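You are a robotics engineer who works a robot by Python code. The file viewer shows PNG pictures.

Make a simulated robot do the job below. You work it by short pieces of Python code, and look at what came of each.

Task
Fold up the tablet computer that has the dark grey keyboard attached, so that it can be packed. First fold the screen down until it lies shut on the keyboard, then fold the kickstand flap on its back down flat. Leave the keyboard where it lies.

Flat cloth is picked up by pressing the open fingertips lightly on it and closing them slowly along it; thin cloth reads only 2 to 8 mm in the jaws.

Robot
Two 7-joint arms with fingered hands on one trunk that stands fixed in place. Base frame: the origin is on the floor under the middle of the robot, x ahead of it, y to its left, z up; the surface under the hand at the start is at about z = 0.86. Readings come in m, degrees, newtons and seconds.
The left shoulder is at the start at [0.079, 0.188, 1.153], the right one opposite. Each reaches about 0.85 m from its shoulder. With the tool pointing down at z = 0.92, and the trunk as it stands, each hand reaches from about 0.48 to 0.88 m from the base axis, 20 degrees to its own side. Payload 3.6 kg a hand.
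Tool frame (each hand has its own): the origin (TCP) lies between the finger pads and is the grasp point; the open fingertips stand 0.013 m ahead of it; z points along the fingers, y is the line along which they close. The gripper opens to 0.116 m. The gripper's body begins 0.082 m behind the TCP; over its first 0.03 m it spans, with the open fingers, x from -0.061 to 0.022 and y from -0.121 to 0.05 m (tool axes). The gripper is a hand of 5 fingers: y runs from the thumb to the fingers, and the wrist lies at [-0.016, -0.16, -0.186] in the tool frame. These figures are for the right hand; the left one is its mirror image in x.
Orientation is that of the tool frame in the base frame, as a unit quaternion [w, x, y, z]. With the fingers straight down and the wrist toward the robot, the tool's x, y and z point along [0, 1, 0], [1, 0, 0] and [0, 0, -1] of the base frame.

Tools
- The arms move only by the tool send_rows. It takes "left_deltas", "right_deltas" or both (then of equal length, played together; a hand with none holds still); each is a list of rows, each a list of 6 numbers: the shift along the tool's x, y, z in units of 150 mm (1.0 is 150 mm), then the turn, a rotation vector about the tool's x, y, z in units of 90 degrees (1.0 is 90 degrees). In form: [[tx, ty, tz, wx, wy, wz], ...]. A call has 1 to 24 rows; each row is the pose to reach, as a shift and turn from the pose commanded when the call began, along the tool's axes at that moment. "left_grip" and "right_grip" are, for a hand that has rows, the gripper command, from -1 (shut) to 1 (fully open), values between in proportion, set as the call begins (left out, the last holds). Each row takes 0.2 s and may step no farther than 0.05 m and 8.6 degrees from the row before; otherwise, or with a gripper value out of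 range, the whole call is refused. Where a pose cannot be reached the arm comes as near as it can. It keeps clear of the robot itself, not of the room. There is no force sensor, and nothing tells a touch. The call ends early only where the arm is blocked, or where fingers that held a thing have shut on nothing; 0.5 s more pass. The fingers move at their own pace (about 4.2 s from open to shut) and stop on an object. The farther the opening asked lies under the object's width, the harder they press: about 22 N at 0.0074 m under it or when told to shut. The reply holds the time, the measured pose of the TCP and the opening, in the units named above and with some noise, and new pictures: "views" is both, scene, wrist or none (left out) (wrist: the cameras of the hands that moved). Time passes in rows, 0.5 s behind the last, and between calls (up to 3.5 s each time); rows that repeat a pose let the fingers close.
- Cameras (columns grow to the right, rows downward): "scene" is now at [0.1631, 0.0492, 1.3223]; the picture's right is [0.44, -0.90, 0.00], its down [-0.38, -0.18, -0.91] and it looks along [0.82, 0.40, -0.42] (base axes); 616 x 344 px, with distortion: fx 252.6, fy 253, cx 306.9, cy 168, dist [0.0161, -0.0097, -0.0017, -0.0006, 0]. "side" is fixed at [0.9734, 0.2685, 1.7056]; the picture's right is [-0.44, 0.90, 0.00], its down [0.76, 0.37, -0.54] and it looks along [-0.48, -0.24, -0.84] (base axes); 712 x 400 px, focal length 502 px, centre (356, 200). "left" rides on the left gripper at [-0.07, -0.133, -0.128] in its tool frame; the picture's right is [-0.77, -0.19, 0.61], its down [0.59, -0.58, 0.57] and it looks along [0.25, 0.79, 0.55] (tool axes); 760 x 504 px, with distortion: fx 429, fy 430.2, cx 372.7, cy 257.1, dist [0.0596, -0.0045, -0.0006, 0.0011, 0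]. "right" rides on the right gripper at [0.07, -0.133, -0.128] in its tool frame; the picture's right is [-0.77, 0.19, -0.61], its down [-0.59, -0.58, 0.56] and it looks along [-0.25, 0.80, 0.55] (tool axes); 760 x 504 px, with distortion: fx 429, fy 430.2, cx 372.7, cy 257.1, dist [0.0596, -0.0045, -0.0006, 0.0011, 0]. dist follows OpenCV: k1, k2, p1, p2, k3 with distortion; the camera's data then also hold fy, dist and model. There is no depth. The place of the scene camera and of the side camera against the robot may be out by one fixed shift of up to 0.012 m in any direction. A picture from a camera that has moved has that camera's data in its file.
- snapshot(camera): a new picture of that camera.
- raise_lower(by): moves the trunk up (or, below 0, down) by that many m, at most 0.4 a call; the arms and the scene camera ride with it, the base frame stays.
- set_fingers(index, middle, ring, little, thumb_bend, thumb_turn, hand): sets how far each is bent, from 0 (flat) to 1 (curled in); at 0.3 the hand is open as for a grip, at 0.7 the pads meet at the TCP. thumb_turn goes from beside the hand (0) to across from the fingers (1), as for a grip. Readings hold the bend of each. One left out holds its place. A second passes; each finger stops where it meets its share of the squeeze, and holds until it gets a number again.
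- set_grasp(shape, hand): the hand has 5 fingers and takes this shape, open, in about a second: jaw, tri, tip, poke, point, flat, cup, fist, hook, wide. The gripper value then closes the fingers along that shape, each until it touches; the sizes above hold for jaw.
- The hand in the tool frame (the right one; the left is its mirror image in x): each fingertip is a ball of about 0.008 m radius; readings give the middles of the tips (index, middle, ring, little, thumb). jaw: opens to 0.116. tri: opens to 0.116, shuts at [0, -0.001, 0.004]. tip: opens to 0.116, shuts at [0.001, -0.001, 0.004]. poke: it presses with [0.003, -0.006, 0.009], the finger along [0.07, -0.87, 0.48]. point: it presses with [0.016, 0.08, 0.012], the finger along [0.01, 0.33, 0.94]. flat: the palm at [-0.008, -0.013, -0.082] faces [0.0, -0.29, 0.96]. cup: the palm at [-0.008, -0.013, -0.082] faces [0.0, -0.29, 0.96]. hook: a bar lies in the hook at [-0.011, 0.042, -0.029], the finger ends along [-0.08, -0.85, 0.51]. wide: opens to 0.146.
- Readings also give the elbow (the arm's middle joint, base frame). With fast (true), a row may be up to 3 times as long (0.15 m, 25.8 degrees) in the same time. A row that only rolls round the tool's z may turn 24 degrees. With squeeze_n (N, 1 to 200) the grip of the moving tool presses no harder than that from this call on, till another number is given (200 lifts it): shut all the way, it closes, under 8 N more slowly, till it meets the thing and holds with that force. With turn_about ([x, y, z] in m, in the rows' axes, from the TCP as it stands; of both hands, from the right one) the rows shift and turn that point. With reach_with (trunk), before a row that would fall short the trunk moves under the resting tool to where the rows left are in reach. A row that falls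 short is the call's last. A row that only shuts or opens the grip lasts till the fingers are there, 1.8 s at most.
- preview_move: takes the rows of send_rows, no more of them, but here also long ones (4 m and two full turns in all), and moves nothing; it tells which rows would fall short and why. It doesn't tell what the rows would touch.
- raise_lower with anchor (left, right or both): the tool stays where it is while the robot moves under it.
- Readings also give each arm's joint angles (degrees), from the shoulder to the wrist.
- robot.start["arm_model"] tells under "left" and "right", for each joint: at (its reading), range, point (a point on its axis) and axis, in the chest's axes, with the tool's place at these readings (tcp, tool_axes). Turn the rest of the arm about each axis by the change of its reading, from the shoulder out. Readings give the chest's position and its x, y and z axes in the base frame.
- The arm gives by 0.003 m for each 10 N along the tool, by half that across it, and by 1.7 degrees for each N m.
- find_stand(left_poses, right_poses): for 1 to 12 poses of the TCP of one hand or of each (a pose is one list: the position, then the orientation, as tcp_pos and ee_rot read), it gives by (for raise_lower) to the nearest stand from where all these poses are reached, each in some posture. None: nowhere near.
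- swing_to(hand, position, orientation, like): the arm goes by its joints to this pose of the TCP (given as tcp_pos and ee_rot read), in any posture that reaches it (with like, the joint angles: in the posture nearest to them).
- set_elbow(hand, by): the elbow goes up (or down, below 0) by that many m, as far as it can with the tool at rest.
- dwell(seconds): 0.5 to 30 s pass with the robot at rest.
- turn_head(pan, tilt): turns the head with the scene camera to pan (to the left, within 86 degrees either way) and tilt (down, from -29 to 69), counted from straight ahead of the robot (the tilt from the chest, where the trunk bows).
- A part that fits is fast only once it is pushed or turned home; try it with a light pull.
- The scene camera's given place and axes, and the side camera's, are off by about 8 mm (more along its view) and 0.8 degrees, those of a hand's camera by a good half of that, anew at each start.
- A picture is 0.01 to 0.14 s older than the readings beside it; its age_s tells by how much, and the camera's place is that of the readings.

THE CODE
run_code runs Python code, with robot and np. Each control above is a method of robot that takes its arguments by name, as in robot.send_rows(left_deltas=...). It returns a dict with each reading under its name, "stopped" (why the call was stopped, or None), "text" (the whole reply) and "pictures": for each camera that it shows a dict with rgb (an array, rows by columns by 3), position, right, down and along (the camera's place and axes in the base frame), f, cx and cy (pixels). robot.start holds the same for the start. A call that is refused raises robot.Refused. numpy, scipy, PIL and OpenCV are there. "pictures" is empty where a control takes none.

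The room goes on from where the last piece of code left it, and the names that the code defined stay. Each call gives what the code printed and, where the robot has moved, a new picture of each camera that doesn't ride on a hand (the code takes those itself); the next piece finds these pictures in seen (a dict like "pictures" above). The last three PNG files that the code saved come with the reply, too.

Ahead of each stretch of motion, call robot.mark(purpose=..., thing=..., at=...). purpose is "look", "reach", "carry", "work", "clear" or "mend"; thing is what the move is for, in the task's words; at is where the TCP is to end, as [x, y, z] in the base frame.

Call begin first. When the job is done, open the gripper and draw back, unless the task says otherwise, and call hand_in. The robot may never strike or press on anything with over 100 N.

Request:
begin()

```text
The code runs in /workdir/runs/start0.
time: 0.0
left_tcp_pos: [0.4596, 0.2673, 1.2468]
left_ee_rot: [-0.001, 0.707, 0.707, 0.0]
left_opening: 0.1159
left_shape: jaw
left_bend: [0.3, 0.3, 0.3, 0.3, 0.3, 0.98]
left_fingertips: [[-0.0092, 0.0659, 0.0051], [0.0101, 0.0663, 0.0057], [0.0278, 0.0655, -0.0002], [0.0443, 0.066, -0.0199], [0.0005, -0.0671, 0.0036]]
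left_joint angles: [75.5, 76.8, -0.8, 115.8, 79.9, -114.9, 44.6]
left_elbow: [0.2467, 0.4479, 1.203]
right_tcp_pos: [0.4725, -0.0893, 1.1892]
right_ee_rot: [0.0, 0.707, 0.707, 0.0]
right_opening: 0.116
right_shape: jaw
right_bend: [0.3, 0.3, 0.3, 0.3, 0.3, 0.98]
right_fingertips: [[0.0088, 0.0664, 0.0051], [-0.0096, 0.066, 0.0044], [-0.0279, 0.0658, -0.0002], [-0.0442, 0.0662, -0.0205], [0.0003, -0.0665, 0.0043]]
right_joint angles: [95.3, 57.9, -32.4, 125.7, 72.2, -115.2, 75.5]
right_elbow: [0.3324, -0.3555, 1.2322]
trunk travel left (down, up): [-0.336, 0.426]
chest position: [0.0383, 0.0004, 1.1444]
chest axes: [[0.9919, -0.0002, -0.127], [0.0002, 1.0, -0.0001], [0.127, 0.0001, 0.9919]]
head pan, tilt: [25.8, 24.7]
at 0 s; pictures: scene, side
```

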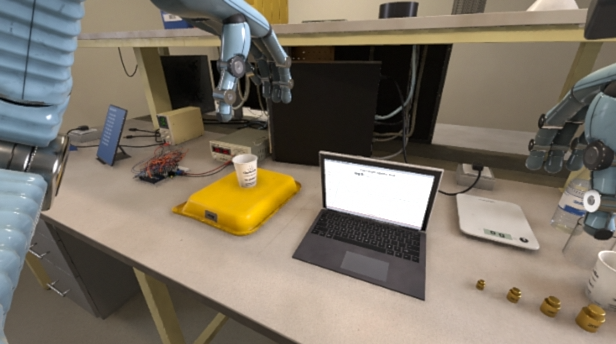

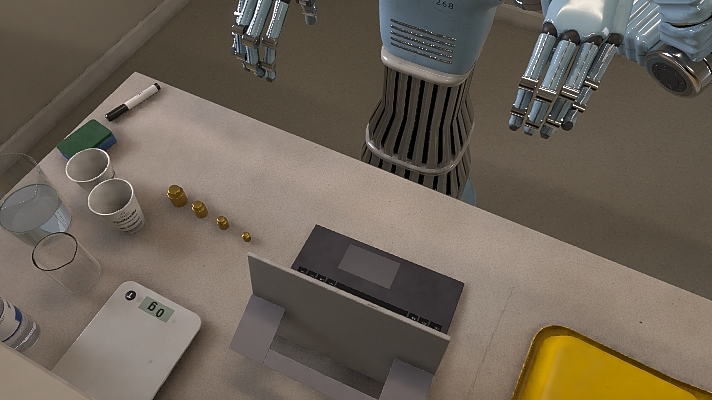

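```python
import numpy as np, cv2
from PIL import Image
print(robot.start.keys())
for k,v in robot.start['pictures'].items():
    print(k,{a:(b if a!='rgb' else b.shape) for a,b in v.items()})
print(robot.start['arm_model'])
def save(pic,name,box=None,scale=2):
    im=pic['rgb']
    if box: im=im[box[1]:box[3],box[0]:box[2]]
    Image.fromarray(cv2.resize(np.ascontiguousarray(im),None,fx=scale,fy=scale,interpolation=cv2.INTER_CUBIC)).save(name)
P0=robot.start['pictures']
save(P0['scene'],'a.png',(270,130,490,320),5)
save(P0['side'],'b.png',(210,200,490,400),5)
```

```text
dict_keys(['stopped', 'text', 'time', 'left_tcp_pos', 'left_ee_rot', 'left_opening', 'left_shape', 'left_bend', 'left_fingertips', 'left_joint angles', 'left_elbow', 'right_tcp_pos', 'right_ee_rot', 'right_opening', 'right_shape', 'right_bend', 'right_fingertips', 'right_joint angles', 'right_elbow', 'trunk travel left (down, up)', 'chest position', 'chest axes', 'head pan, tilt', 'pictures', 'arm_model'])
scene {'position': array([0.1631, 0.0492, 1.3223]), 'right': array([ 0.4352, -0.9003,  0.    ]), 'down': array([-0.3772, -0.1823, -0.908 ]), 'along': array([ 0.8175,  0.3952, -0.4189]), 'f': 252.6, 'cx': 306.9, 'cy': 168.0, 'fy': 253.0, 'dist': array([ 0.0161, -0.0097, -0.0017, -0.0006,  0.    ]), 'model': 'radial', 'age_s': 0.022, 'rgb': (344, 616, 3)}
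right {'position': array([ 0.339 , -0.0204,  1.3168]), 'right': array([ 0.1877, -0.7679,  0.6125]), 'down': array([-0.5776, -0.5906, -0.5636]), 'along': array([ 0.7945, -0.2479, -0.5543]), 'f': 429.0, 'cx': 372.7, 'cy': 257.1, 'fy': 430.2, 'dist': array([ 0.0596, -0.0045, -0.0006,  0.0011,  0.    ]), 'model': 'radial', 'age_s': 0.03, 'rgb': (504, 760, 3)}
left {'position': array([0.3254, 0.1969, 1.3742]), 'right': array([-0.1877, -0.769 , -0.611 ]), 'down': array([-0.5773,  0.5896, -0.5649]), 'along': array([ 0.7947,  0.2467, -0.5546]), 'f': 429.0, 'cx': 372.7, 'cy': 257.1, 'fy': 430.2, 'dist': array([ 0.0596, -0.0045, -0.0006,  0.0011,  0.    ]), 'model': 'radial', 'age_s': 0.024, 'rgb': (504, 760, 3)}
side {'position': array([0.9734, 0.2685, 1.7056]), 'right': array([-0.4398,  0.8981,  0.    ]), 'down': array([ 0.7559,  0.3702, -0.5399]), 'along': array([-0.4849, -0.2375, -0.8417]), 'f': 501.9, 'cx': 356.0, 'cy': 200.0, 'age_s': 0.102, 'rgb': (400, 712, 3)}
{'left': {'at': [75.54, 76.77, -0.76, 115.76, 79.9, -114.9, 44.62], 'range': [[-66.0, 170.0], [-23.0, 147.0], [-147.0, 147.0], [2.0, 144.0], [-164.0, 164.0], [-115.0, 115.0], [-172.0, 172.0]], 'point': [[0.0196, 0.1244, 0.0001], [0.0391, 0.188, 0.0145], [0.085, 0.2686, 0.0271], [0.1996, 0.4482, 0.0833], [0.2178, 0.4084, 0.1695], [0.222, 0.2836, 0.3204], [0.2672, 0.2836, 0.2891]], 'axis': [[0.0001, -0.9553, -0.2956], [0.2493, -0.2863, 0.9251], [-0.4903, -0.8612, -0.1343], [0.8318, -0.4163, -0.3673], [-0.0214, 0.6371, -0.7705], [-0.4002, -0.7117, -0.5774], [-0.822, 0.0002, 0.5695]], 'slides': [False, False, False, False, False, False, False], 'tcp': [0.4044, 0.2674, 0.1559], 'tool_axes': [[0.0003, 1.0, 0.0], [0.9919, -0.0003, 0.1268], [0.1268, 0.0, -0.9919]]}, 'right': {'at': [95.32, 57.89, -32.45, 125.68, 72.23, -115.17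, 75.51], 'range': [[-66.0, 170.0], [-23.0, 147.0], [-147.0, 147.0], [2.0, 144.0], [-164.0, 164.0], [-115.0, 115.0], [-172.0, 172.0]], 'point': [[0.0196, -0.1247, 0.0001], [0.0396, -0.1863, 0.0211], [0.1103, -0.2426, 0.0454], [0.283, -0.3553, 0.123], [0.2851, -0.2778, 0.1807], [0.2418, -0.1062, 0.2646], [0.287, -0.1062, 0.2333]], 'axis': [[-0.0001, -0.9554, 0.2954], [0.093, -0.2941, -0.9512], [0.7548, -0.6022, 0.26], [-0.5978, -0.4685, 0.6504], [-0.2211, 0.8763, 0.428], [0.5513, -0.2498, 0.7961], [0.8221, 0.0002, -0.5693]], 'slides': [False, False, False, False, False, False, False], 'tcp': [0.4243, -0.09, 0.1001], 'tool_axes': [[-0.0004, 1.0, -0.0002], [0.9919, 0.0004, 0.127], [0.127, -0.0002, -0.9919]]}}
at 0 s; pictures: a.png, b.png
```

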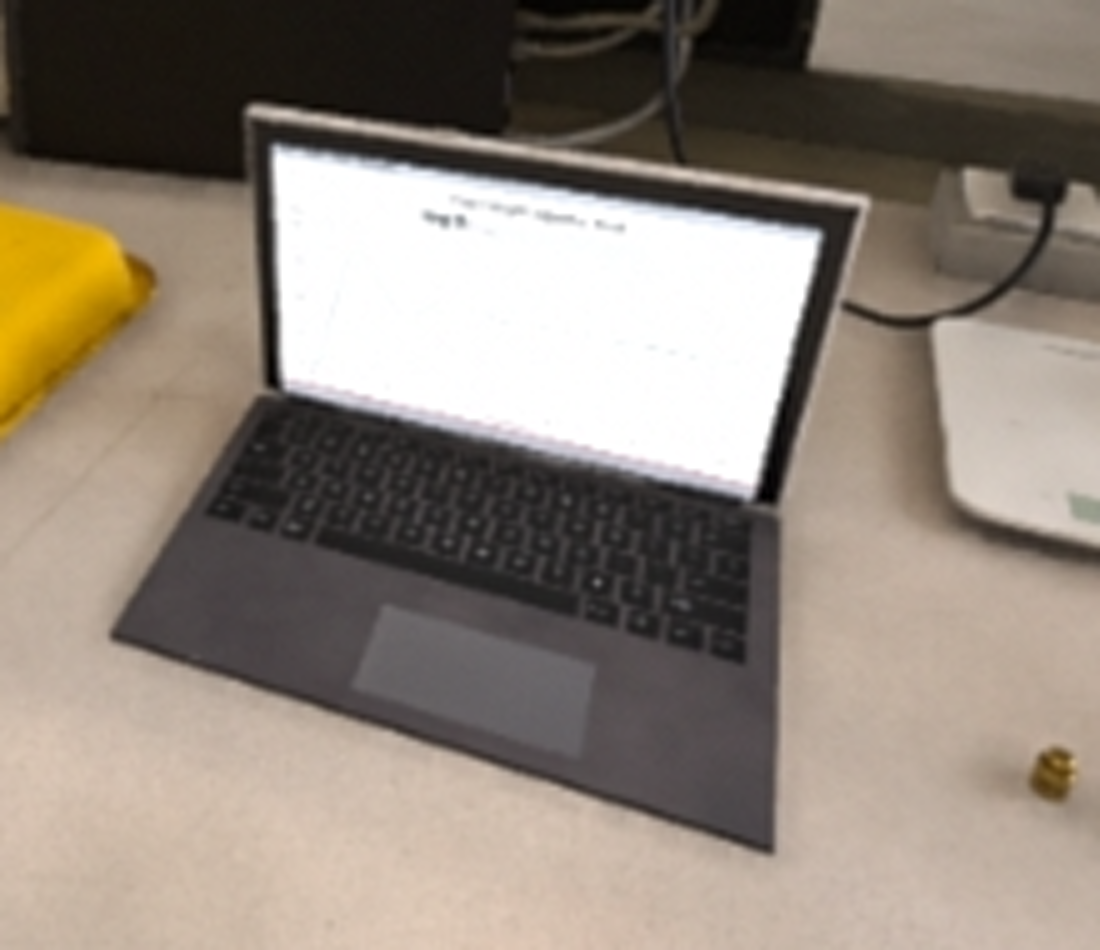

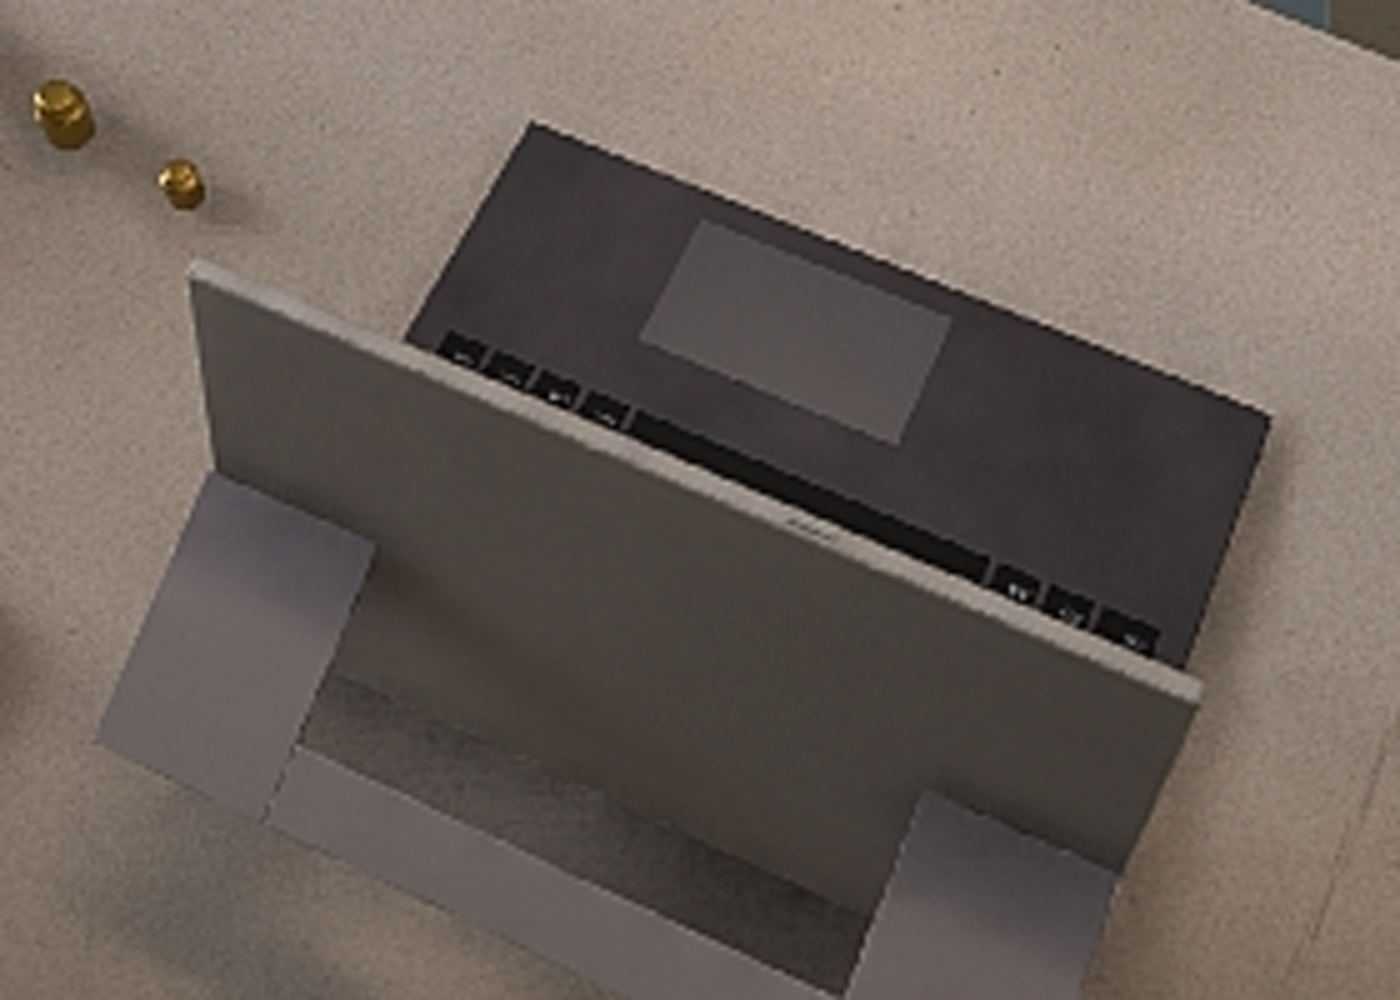

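```python
save(P0['left'],'a.png',None,2)
save(P0['right'],'b.png',None,2)
save(P0['scene'],'c.png',None,2.5)
```

```text
at 0 s; pictures: a.png, b.png, c.png
```

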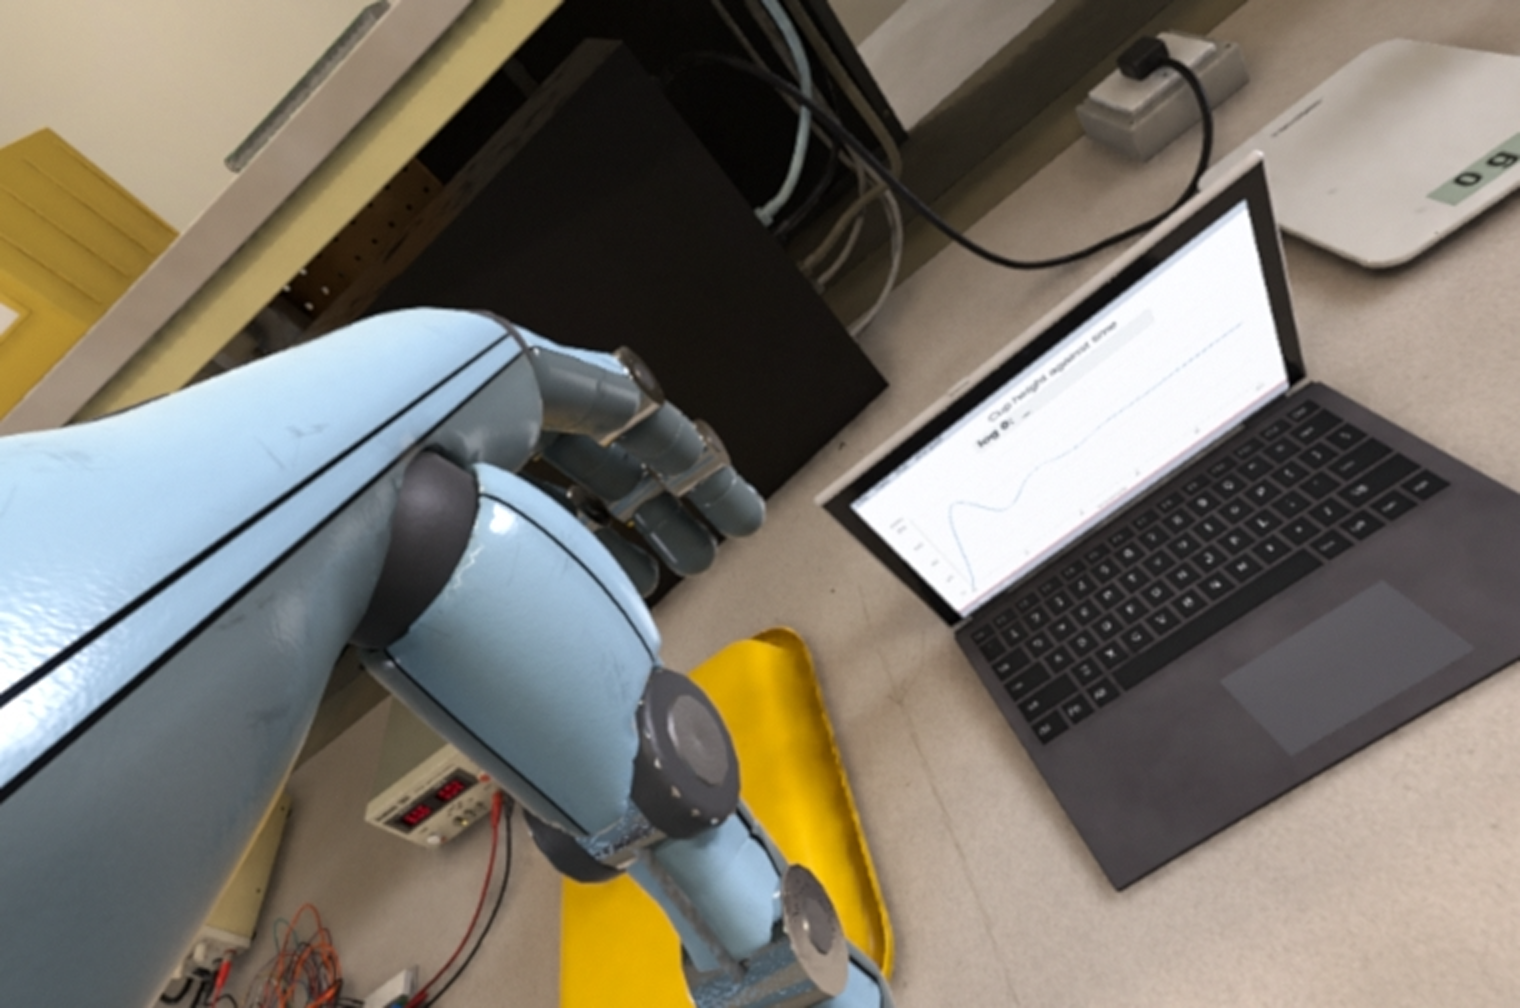

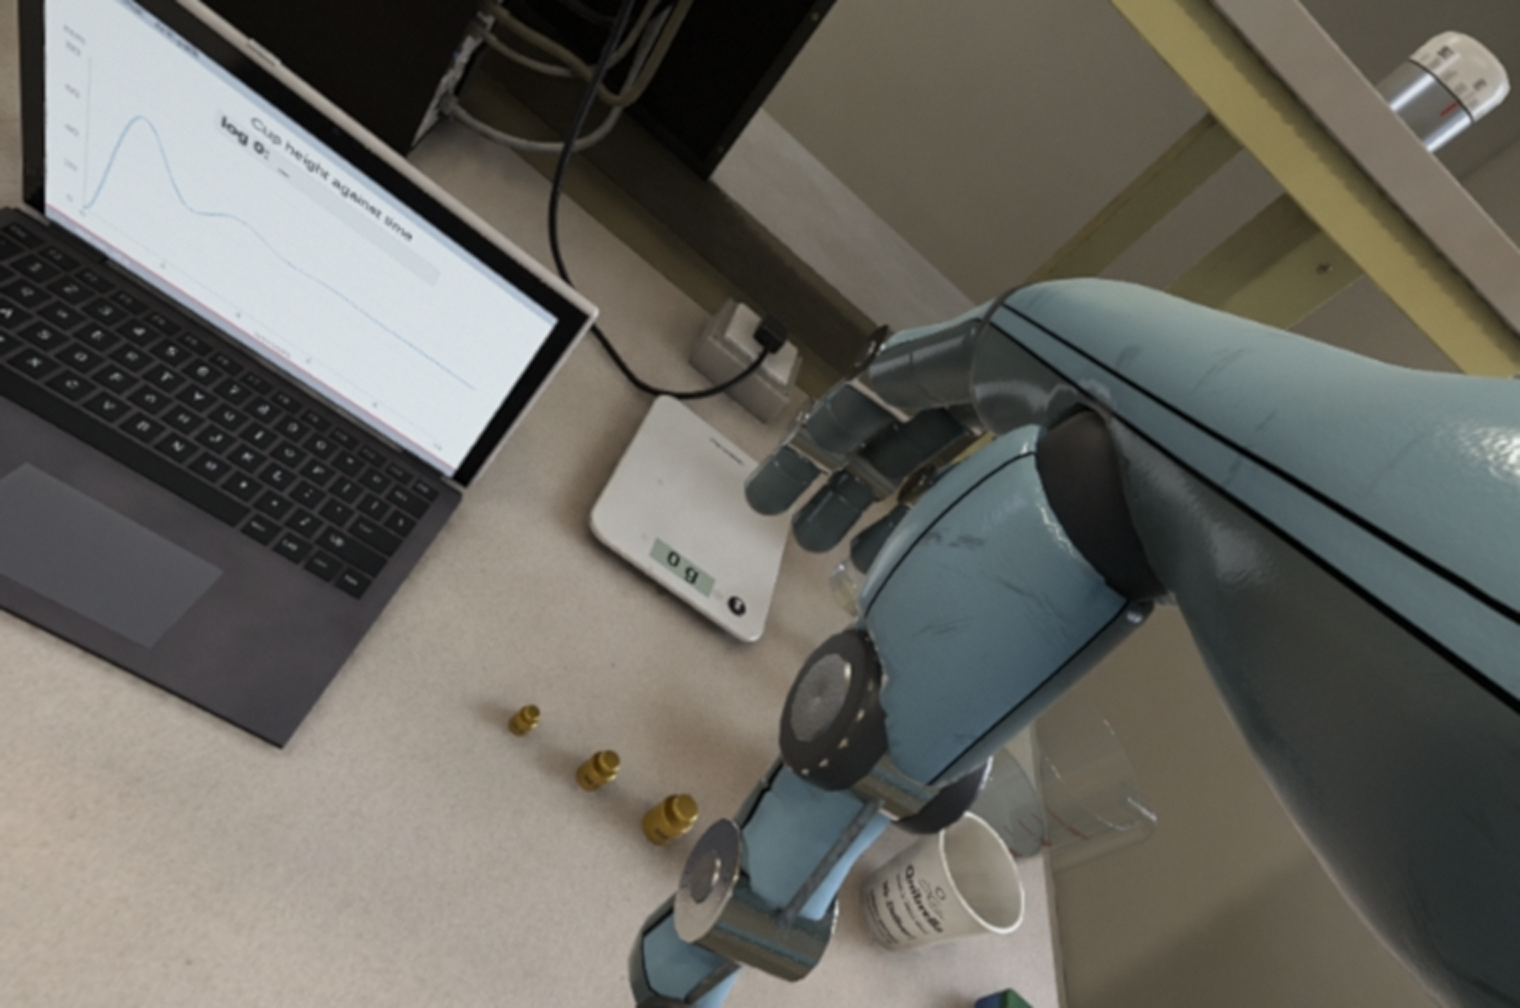

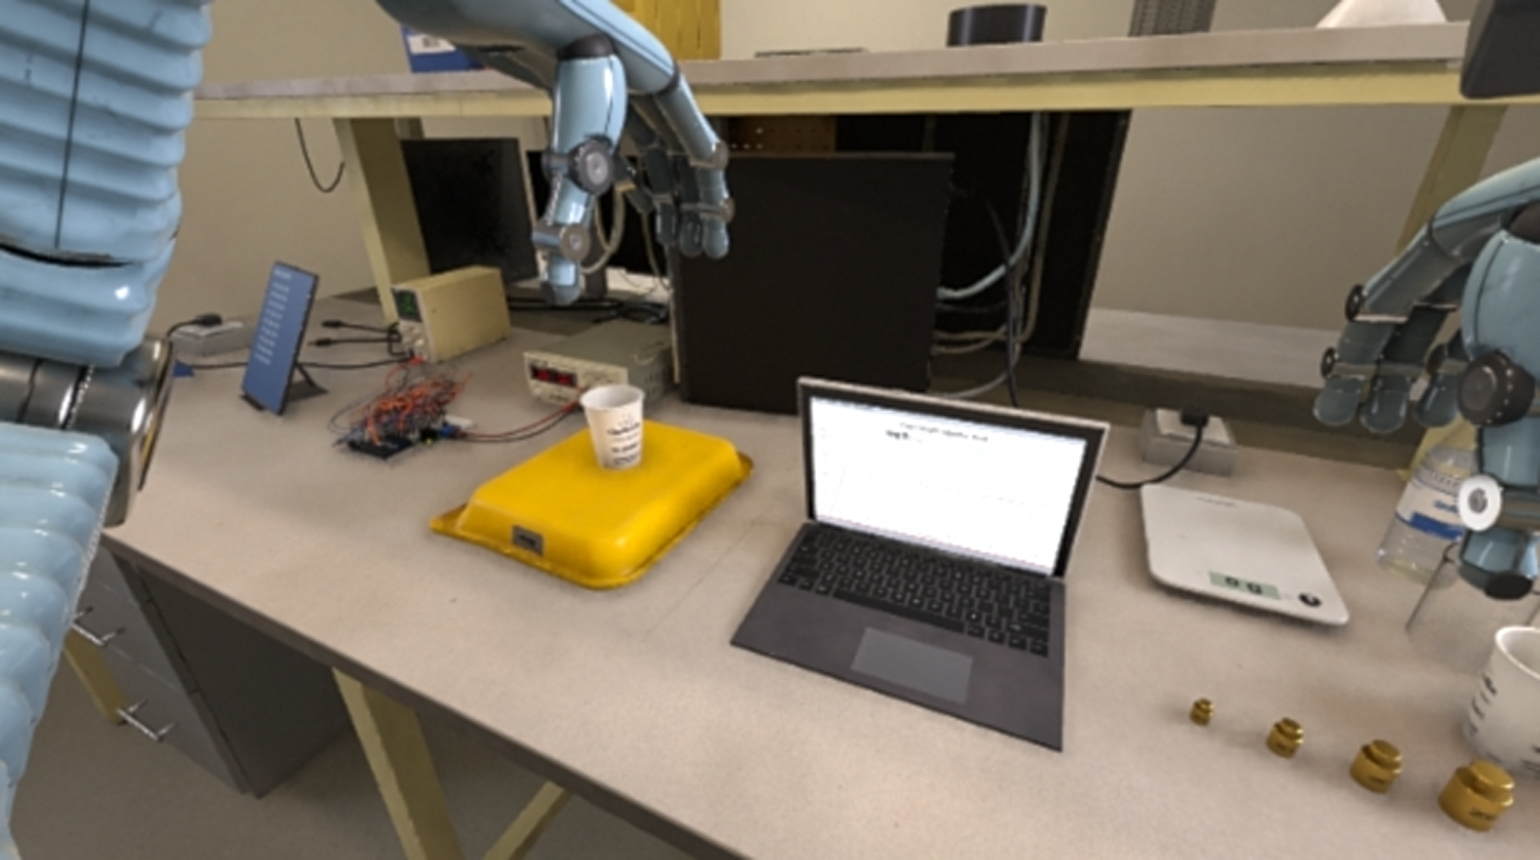

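```python
from scipy.spatial.transform import Rotation as Rot
from scipy.optimize import least_squares
def ray(pic,u,v):
    K=np.array([[pic['f'],0,pic['cx']],[0,pic.get('fy',pic['f']),pic['cy']],[0,0,1.]])
    d=np.array(pic.get('dist',np.zeros(5)),float)
    x,y=cv2.undistortPoints(np.array([[[u,v]]],float),K,d)[0,0]
    r=pic['right']*x+pic['down']*y+pic['along']
    return np.array(pic['position']),r/np.linalg.norm(r)
def proj(pic,X):
    X=np.atleast_2d(X)-pic['position']
    c=np.stack([X@pic['right'],X@pic['down'],X@pic['along']],1)
    K=np.array([[pic['f'],0,pic['cx']],[0,pic.get('fy',pic['f']),pic['cy']],[0,0,1.]])
    d=np.array(pic.get('dist',np.zeros(5)),float)
    return cv2.projectPoints(c,np.zeros(3),np.zeros(3),K,d)[0][:,0]
def tri(rs):
    A=np.zeros((3,3));b=np.zeros(3)
    for o,d in rs:
        M=np.eye(3)-np.outer(d,d);A+=M;b+=M@o
    X=np.linalg.solve(A,b)
    return X,[np.linalg.norm(np.cross(X-o,d)) for o,d in rs]
def onz(r,z):
    o,d=r;return o+d*(z-o[2])/d[2]
def px(u,v,off=(0,0),s=2): return (off[0]+(u+.5)/s-.5,off[1]+(v+.5)/s-.5)
sc=lambda u,v:('scene',px(u,v,(270,130),5)); sd=lambda u,v:('side',px(u,v,(210,200),5))
lf=lambda u,v:('left',px(u,v)); rt=lambda u,v:('right',px(u,v))
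obs={'FL':[sc(111,634),sd(1272,417),lf(1119,888)],
'FR':[sc(774,850),sd(533,121),rt(283,745)],
'RL':[sc(263,395),lf(955,631)],
'RR':[sc(780,515),lf(1318,381),rt(462,490)],
'TL':[sc(247,110),sd(1201,683),lf(818,502)],
'TR':[sc(865,205),sd(197,260),lf(1262,156),rt(596,316)],
'padFL':[sc(352,688),sd(951,318),lf(1291,755)],
'padFR':[sc(581,757),sd(703,219),lf(1473,648),rt(150,647)],
'padRL':[sc(386,604),sd(899,445),lf(1221,683),rt(27,463)],
'padRR':[sc(596,662),sd(640,338),lf(1383,581),rt(221,572)],
}
np.set_printoptions(precision=4,suppress=True)
for k,o in obs.items():
    X,e=tri([ray(P0[c],*p) for c,p in o]);print(k,X,np.array(e))
    print('    ',[ (c,onz(ray(P0[c],*p),0.865)[:2]) for c,p in o])
```

```text
FL [0.5607 0.2825 0.8676] [0.0076 0.0035 0.0095]
     [('scene', array([0.573 , 0.2885])), ('side', array([0.563 , 0.2838])), ('left', array([0.5521, 0.2791]))]
FR [ 0.5758 -0.0133  0.8727] [0.0042 0.0021 0.0058]
     [('scene', array([ 0.586, -0.011])), ('side', array([ 0.572 , -0.0137])), ('right', array([ 0.5779, -0.0188]))]
RL [0.7254 0.2766 0.9141] [0.0039 0.0039]
     [('scene', array([0.7975, 0.3014])), ('left', array([0.7645, 0.2882]))]
RR [ 0.7613 -0.0008  0.8938] [0.0068 0.0118 0.0085]
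     [('scene', array([ 0.8135, -0.0025])), ('left', array([ 0.7725, -0.0038])), ('right', array([ 0.7965, -0.0072]))]
TL [0.7381 0.2892 1.0726] [0.0097 0.0034 0.0096]
     [('scene', array([1.2589, 0.5114])), ('side', array([0.6655, 0.2947])), ('left', array([0.9964, 0.3447]))]
TR [ 0.7504 -0.0058  1.0718] [0.0104 0.0024 0.0109 0.0048]
     [('scene', array([ 1.2797, -0.0458])), ('side', array([ 0.6797, -0.0977])), ('left', array([ 1.0107, -0.1314])), ('right', array([ 1.0996, -0.0022]))]
padFL [0.5769 0.166  0.8708] [0.0072 0.0034 0.0088]
     [('scene', array([0.592 , 0.1707])), ('side', array([0.5778, 0.1645])), ('left', array([0.57 , 0.165]))]
padFR [0.5827 0.0641 0.8704] [0.0084 0.0016 0.0101 0.0071]
     [('scene', array([0.5987, 0.0675])), ('side', array([0.5812, 0.0642])), ('left', array([0.5745, 0.0664])), ('right', array([0.5879, 0.0583]))]
padRL [0.633  0.1661 0.8702] [0.0096 0.0023 0.011  0.0079]
     [('scene', array([0.6516, 0.1731])), ('side', array([0.6318, 0.1677])), ('left', array([0.6235, 0.1676])), ('right', array([0.639 , 0.1607]))]
padRR [0.6364 0.0665 0.8724] [0.01   0.0018 0.011  0.0062]
     [('scene', array([0.6581, 0.071 ])), ('side', array([0.6353, 0.0654])), ('left', array([0.6282, 0.0681])), ('right', array([0.6424, 0.0618]))]
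at 0 s; pictures: none, as the robot has not moved
```

```python
def R_of(q): return Rot.from_quat([q[1],q[2],q[3],q[0]]).as_matrix()
def q_of(R):
    q=Rot.from_matrix(R).as_quat();return [q[3],q[0],q[1],q[2]]
S=robot.start
def tips(s,h): return np.array(s[h+'_tcp_pos'])+np.array(s[h+'_fingertips'])@R_of(s[h+'_ee_rot']).T
def view(pic,name,box=None,scale=2,pts=None,lines=None,gain=1.0,gamma=1.0):
    im=pic['rgb']
    if box is None: box=(0,0,im.shape[1],im.shape[0])
    im=im[box[1]:box[3],box[0]:box[2]]
    im=np.clip(255*(im/255.*gain)**gamma,0,255).astype(np.uint8)
    im=cv2.resize(np.ascontiguousarray(im),None,fx=scale,fy=scale,interpolation=cv2.INTER_CUBIC)
    f=lambda X:((proj(pic,X)-np.array(box[:2])+.5)*scale-.5)
    if pts is not None:
        for p in f(np.array(pts)):
            if np.all(np.abs(p)<1e4): cv2.circle(im,tuple(int(round(a)) for a in p),3,(255,0,0),-1)
    if lines is not None:
        for L in lines:
            L=np.array(L)
            for a,b in zip(L[:-1],L[1:]):
                pp=f(np.linspace(a,b,8))
                if np.all(np.abs(pp)<1e4): cv2.polylines(im,[np.round(pp).astype(np.int32)],False,(0,255,0),1)
    Image.fromarray(im).save(name)
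T=np.vstack([tips(S,'left'),tips(S,'right')])
view(P0['scene'],'a.png',None,2.5,T)
view(P0['side'],'b.png',(200,0,660,160),3.5,T)
view(P0['left'],'c.png',(250,150,500,504),3,T)
```

```text
at 0 s; pictures: a.png, b.png, c.png
```

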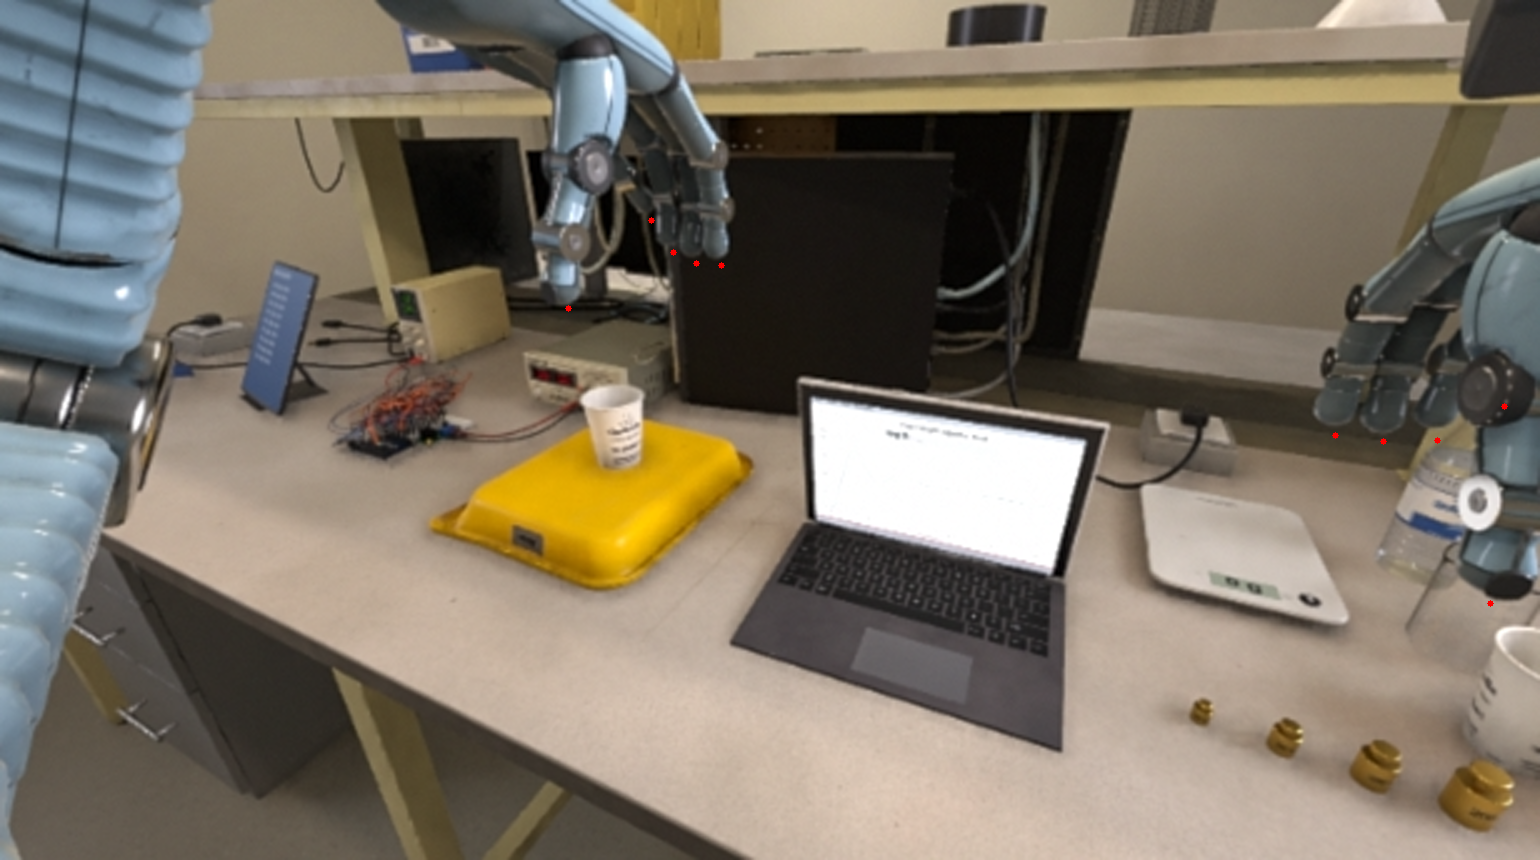

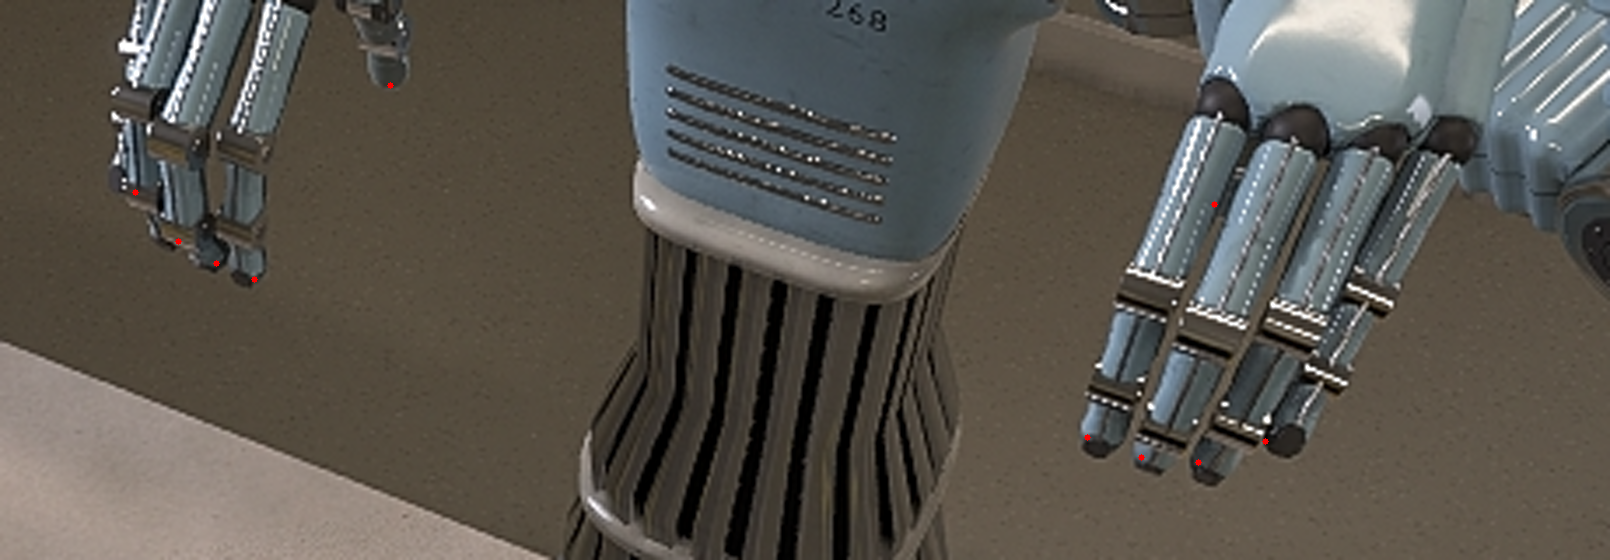

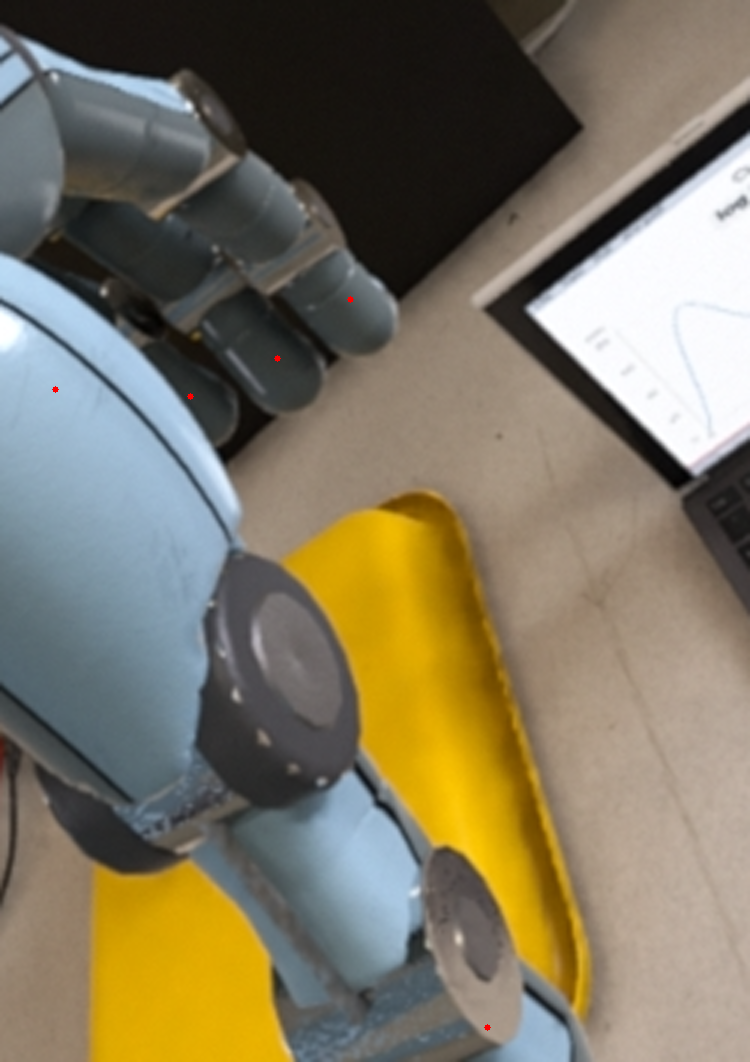

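```python
def montage(items,name):
    ims=[]
    for pic,box,s in items:
        view(pic,'/tmp/_t.jpg',box,s,gamma=0.7);ims.append(np.array(Image.open('/tmp/_t.jpg')))
    H=max(i.shape[0] for i in ims)
    Image.fromarray(np.hstack([np.pad(i,((0,H-i.shape[0]),(0,0),(0,0))) for i in ims])).save(name)
montage([(P0['scene'],(200,50,310,140),7),(P0['scene'],(516,130,616,250),7)],'a.png')
view(P0['right'],'b.png',(300,150,500,350),5,T,gamma=0.7)
montage([(P0['side'],(225,0,325,100),7),(P0['side'],(495,60,595,160),7)],'c.png')
```

```text
at 0 s; pictures: a.png, b.png, c.png
```

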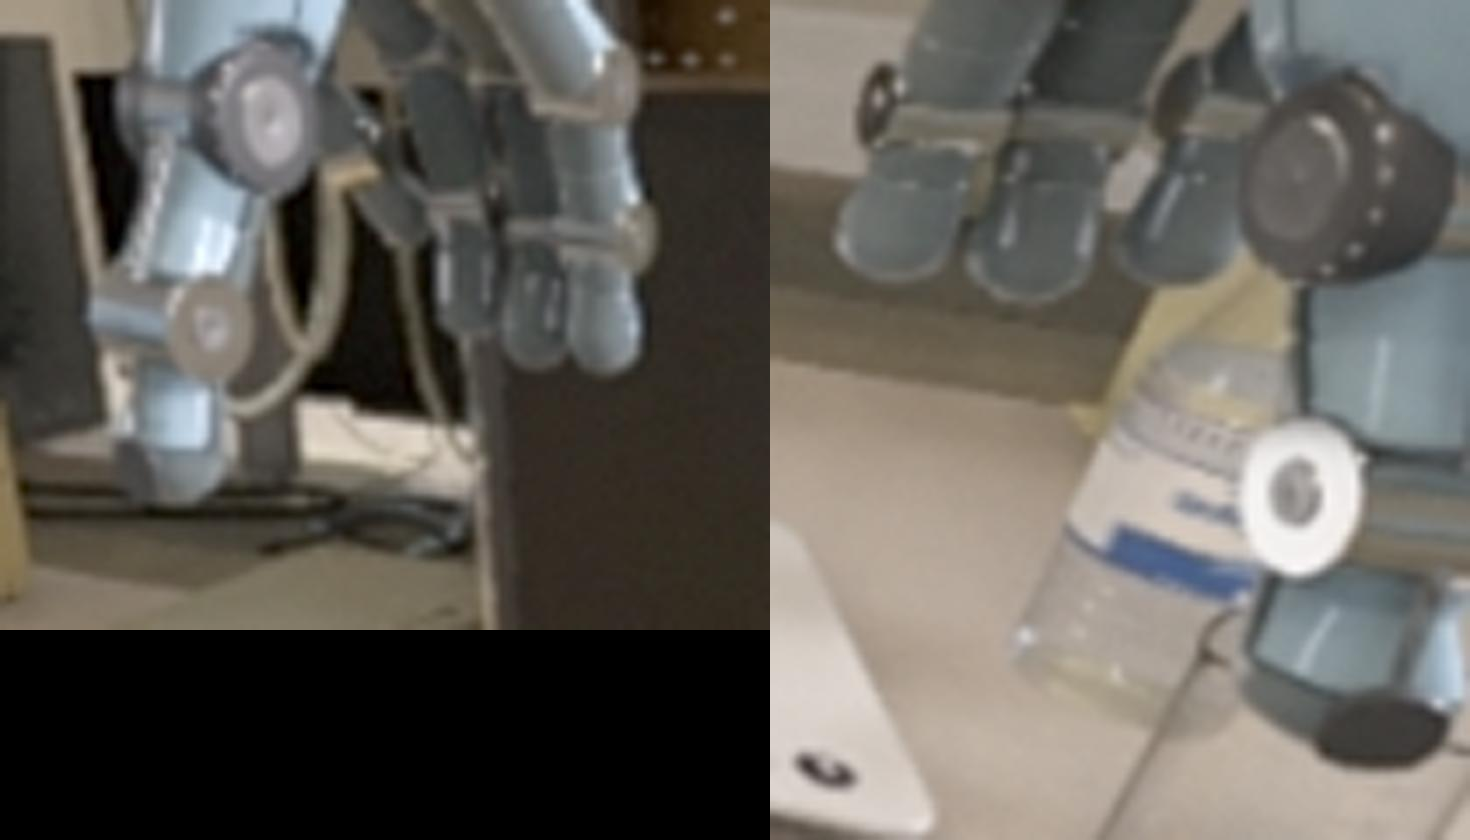

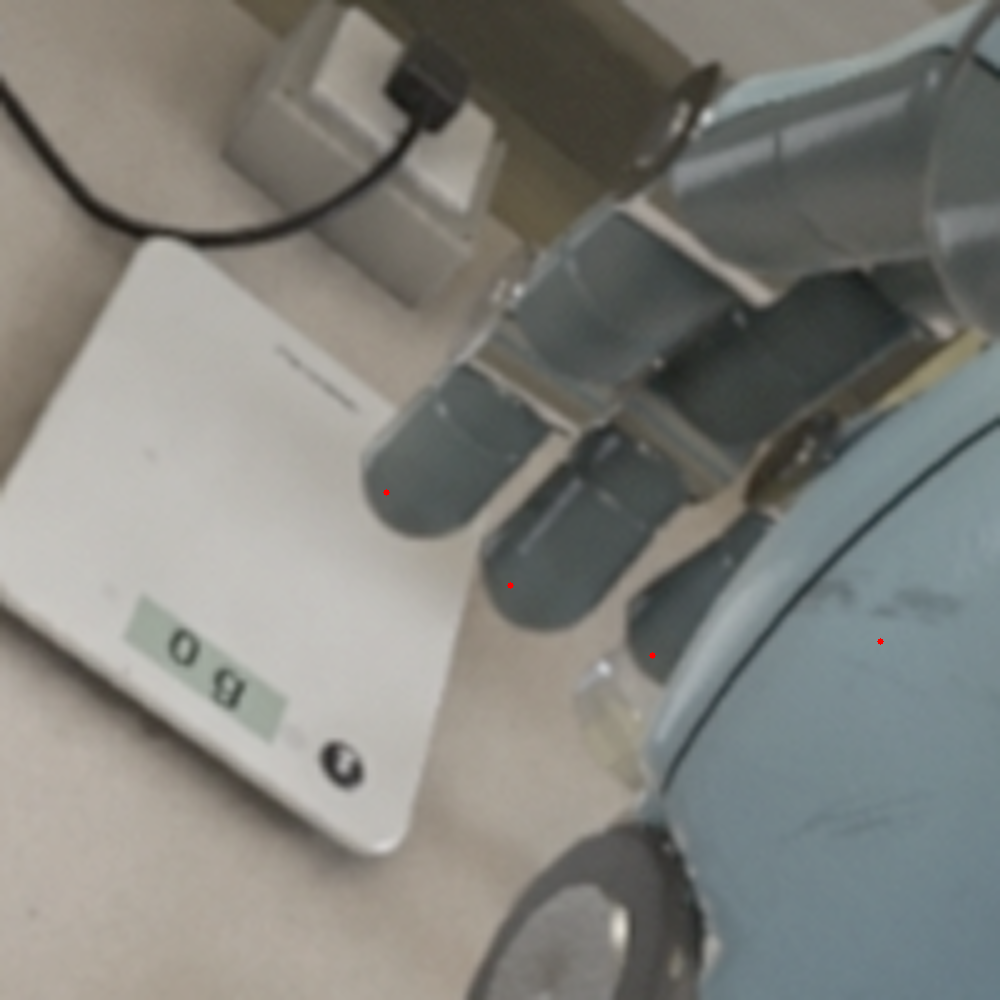

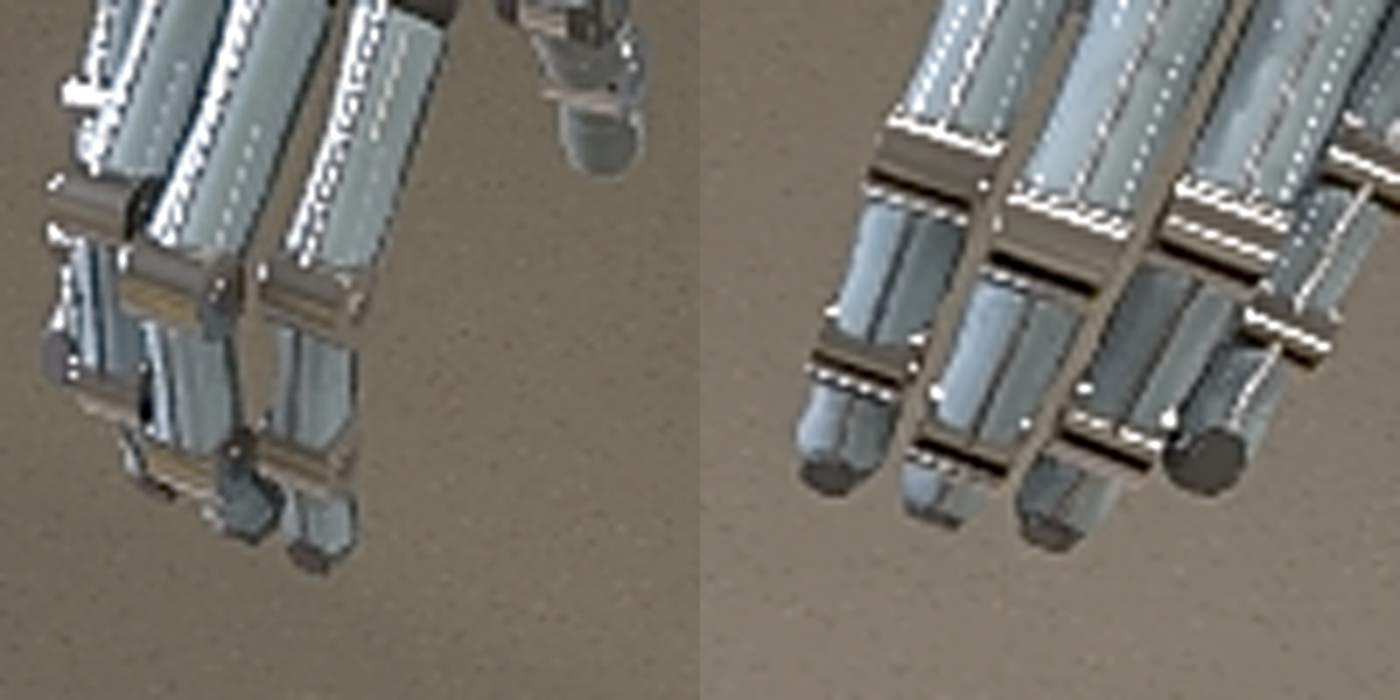

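```python
TL_,TR_=tips(S,'left'),tips(S,'right')
known=[]
for i,p in [(0,(603,337)),(1,(537,333)),(2,(470,303)),(4,(175,455))]: known.append(('scene',P0['scene'],TL_[i],px(*p,(200,50),7),1.2))
for i,p in [(0,(125,228)),(1,(260,245)),(2,(407,232)),(4,(570,680))]: known.append(('scene',P0['scene'],TR_[i],px(*p,(516,130),7),1.8))
for i,p in [(0,(355,314)),(1,(283,370)),(2,(195,403))]: known.append(('left',P0['left'],TL_[i],px(*p,(250,150),3),2.5))
for i,p in [(0,(425,475)),(1,(547,568)),(2,(690,625))]: known.append(('right',P0['right'],TR_[i],px(*p,(300,150),5),2.5))
for i,p in [(0,(320,533)),(1,(245,505)),(4,(600,137))]: known.append(('side',P0['side'],TR_[i],px(*p,(225,0),7),1.2))
for i,p in [(0,(142,445)),(1,(245,483)),(2,(360,502)),(3,(512,445))]: known.append(('side',P0['side'],TL_[i],px(*p,(495,60),7),1.2))
obs['wTL']=[sc(273,142),lf(848,504)]
obs['wTR']=[sc(823,228),lf(1247,199),rt(559,320)]
obs['wBR']=[sc(752,500),lf(1289,381),rt(451,478)]
obs['wBL']=[sc(282,393),lf(960,616),rt(46,216)]
obs['btn']=[('scene',px(1310,600,(0,0),2.5)),('side',(130.3,295.5)),('right',px(342,764,(300,150),5))]
obs['w1top']=[sc(1058,757),sd(179,172),rt(532,712)]
obs['boxc']=[('left',px(888,384)),rt(407,156)]
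del obs['boxc']
OBS={k:[(c,P0[c],p) for c,p in o] for k,o in obs.items()}
cams=['scene','side','left','right']
CAL={c:np.zeros(6) for c in cams}
def corr(pic,c,cal=None):
    d=(CAL if cal is None else cal)[c]
    Rm=np.stack([pic['right'],pic['down'],pic['along']],1)
    R2=Rm@Rot.from_rotvec(d[3:]).as_matrix()
    q=dict(pic);q['position']=pic['position']+Rm@d[:3];q['right'],q['down'],q['along']=R2.T
    return q
def BA():
    global CAL
    names=list(OBS)
    X0=np.array([tri([ray(pic,*p) for c,pic,p in OBS[k]])[0] for k in names])
    def res(x):
        cal={c:x[6*i:6*i+6] for i,c in enumerate(cams)};X=x[24:].reshape(-1,3);r=[]
        for c in cams:
            sp,sr=(0.008,0.008) if c in('scene','side') else (0.003,0.005)
            r+=list(cal[c][:3]/sp)+list(cal[c][3:]/sr)
        for c,pic,Xk,p,s in known: r+=list((proj(corr(pic,c,cal),Xk)[0]-p)/s)
        for k,Xk in zip(names,X):
            for c,pic,p in OBS[k]: r+=list((proj(corr(pic,c,cal),Xk)[0]-p)/0.7)
        return np.array(r)
    s=least_squares(res,np.r_[np.zeros(24),X0.ravel()],loss='soft_l1',x_scale=0.01)
    CAL={c:s.x[6*i:6*i+6] for i,c in enumerate(cams)}
    X=dict(zip(names,s.x[24:].reshape(-1,3)))
    for c in cams: print(c,CAL[c][:3],np.degrees(CAL[c][3:]))
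    for k in names: print(k,X[k],[np.round(np.linalg.norm(proj(corr(pic,c),X[k])[0]-p),1) for c,pic,p in OBS[k]])
    print([(c,np.round(proj(corr(pic,c),Xk)[0]-p,1)) for c,pic,Xk,p,s_ in known])
    return X
X=BA()
```

```text
scene [0.0011 0.0086 0.0022] [-0.5097  0.1438  0.393 ]
side [0.0036 0.0006 0.017 ] [ 0.0256 -0.2306 -0.29  ]
left [-0.0006 -0.0015 -0.0005] [ 0.3009 -0.1507 -0.18  ]
right [-0.0032  0.0015 -0.0038] [-0.1774 -0.4478  0.2286]
FL [0.5588 0.279  0.8617] [np.float64(0.5), np.float64(0.5), np.float64(0.5)]
FR [ 0.5705 -0.0131  0.8632] [np.float64(0.3), np.float64(0.1), np.float64(0.2)]
RL [0.7697 0.2871 0.8674] [np.float64(0.1), np.float64(0.1)]
RR [ 0.7714 -0.0031  0.8765] [np.float64(0.6), np.float64(0.6), np.float64(1.8)]
TL [0.7357 0.2856 1.0685] [np.float64(0.5), np.float64(0.2), np.float64(0.1)]
TR [ 0.7479 -0.0057  1.0669] [np.float64(0.2), np.float64(0.3), np.float64(0.4), np.float64(0.5)]
padFL [0.5755 0.1632 0.8646] [np.float64(0.3), np.float64(0.3), np.float64(0.1)]
padFR [0.58   0.0639 0.865 ] [np.float64(0.3), np.float64(0.1), np.float64(0.2), np.float64(0.2)]
padRL [0.6297 0.1655 0.8663] [np.float64(0.4), np.float64(0.5), np.float64(0.9), np.float64(0.5)]
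padRR [0.633  0.0664 0.8671] [np.float64(0.8), np.float64(0.5), np.float64(0.3), np.float64(0.6)]
wTL [0.7406 0.274  1.05  ] [np.float64(0.1), np.float64(0.0)]
wTR [0.7466 0.0083 1.0514] [np.float64(0.5), np.float64(0.3), np.float64(0.2)]
wBR [0.7826 0.0088 0.8732] [np.float64(0.4), np.float64(2.9), np.float64(0.7)]
wBL [0.7783 0.2787 0.8659] [np.float64(0.1), np.float64(1.2), np.float64(0.6)]
btn [ 0.8436 -0.2258  0.8774] [np.float64(0.2), np.float64(0.1), np.float64(0.2)]
w1top [ 0.6542 -0.1151  0.8769] [np.float64(0.3), np.float64(0.1), np.float64(0.2)]
[('scene', array([ 0.6, -0.1])), ('scene', array([-0., -0.])), ('scene', array([-0. , -0.1])), ('scene', array([-0.5, -1.2])), ('scene', array([-0.2,  0.7])), ('scene', array([-0.1,  0.4])), ('scene', array([0.5, 1.4])), ('scene', array([-1.3, -0.6])), ('left', array([ 0.7, -0.3])), ('left', array([0.1, 0.6])), ('left', array([0.6, 2.2])), ('right', array([ 0.9, -0.3])), ('right', array([ 0.9, -0.8])), ('right', array([0.3, 1.7])), ('side', array([0.1, 0.3])), ('side', array([-0.1, -0.3])), ('side', array([0.4, 0.6])), ('side', array([-0.6, -0.5])), ('side', array([0.5, 0.2])), ('side', array([ 0.8, -1.1])), ('side', array([-0.8,  0.7]))]
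at 0 s; pictures: none, as the robot has not moved
```

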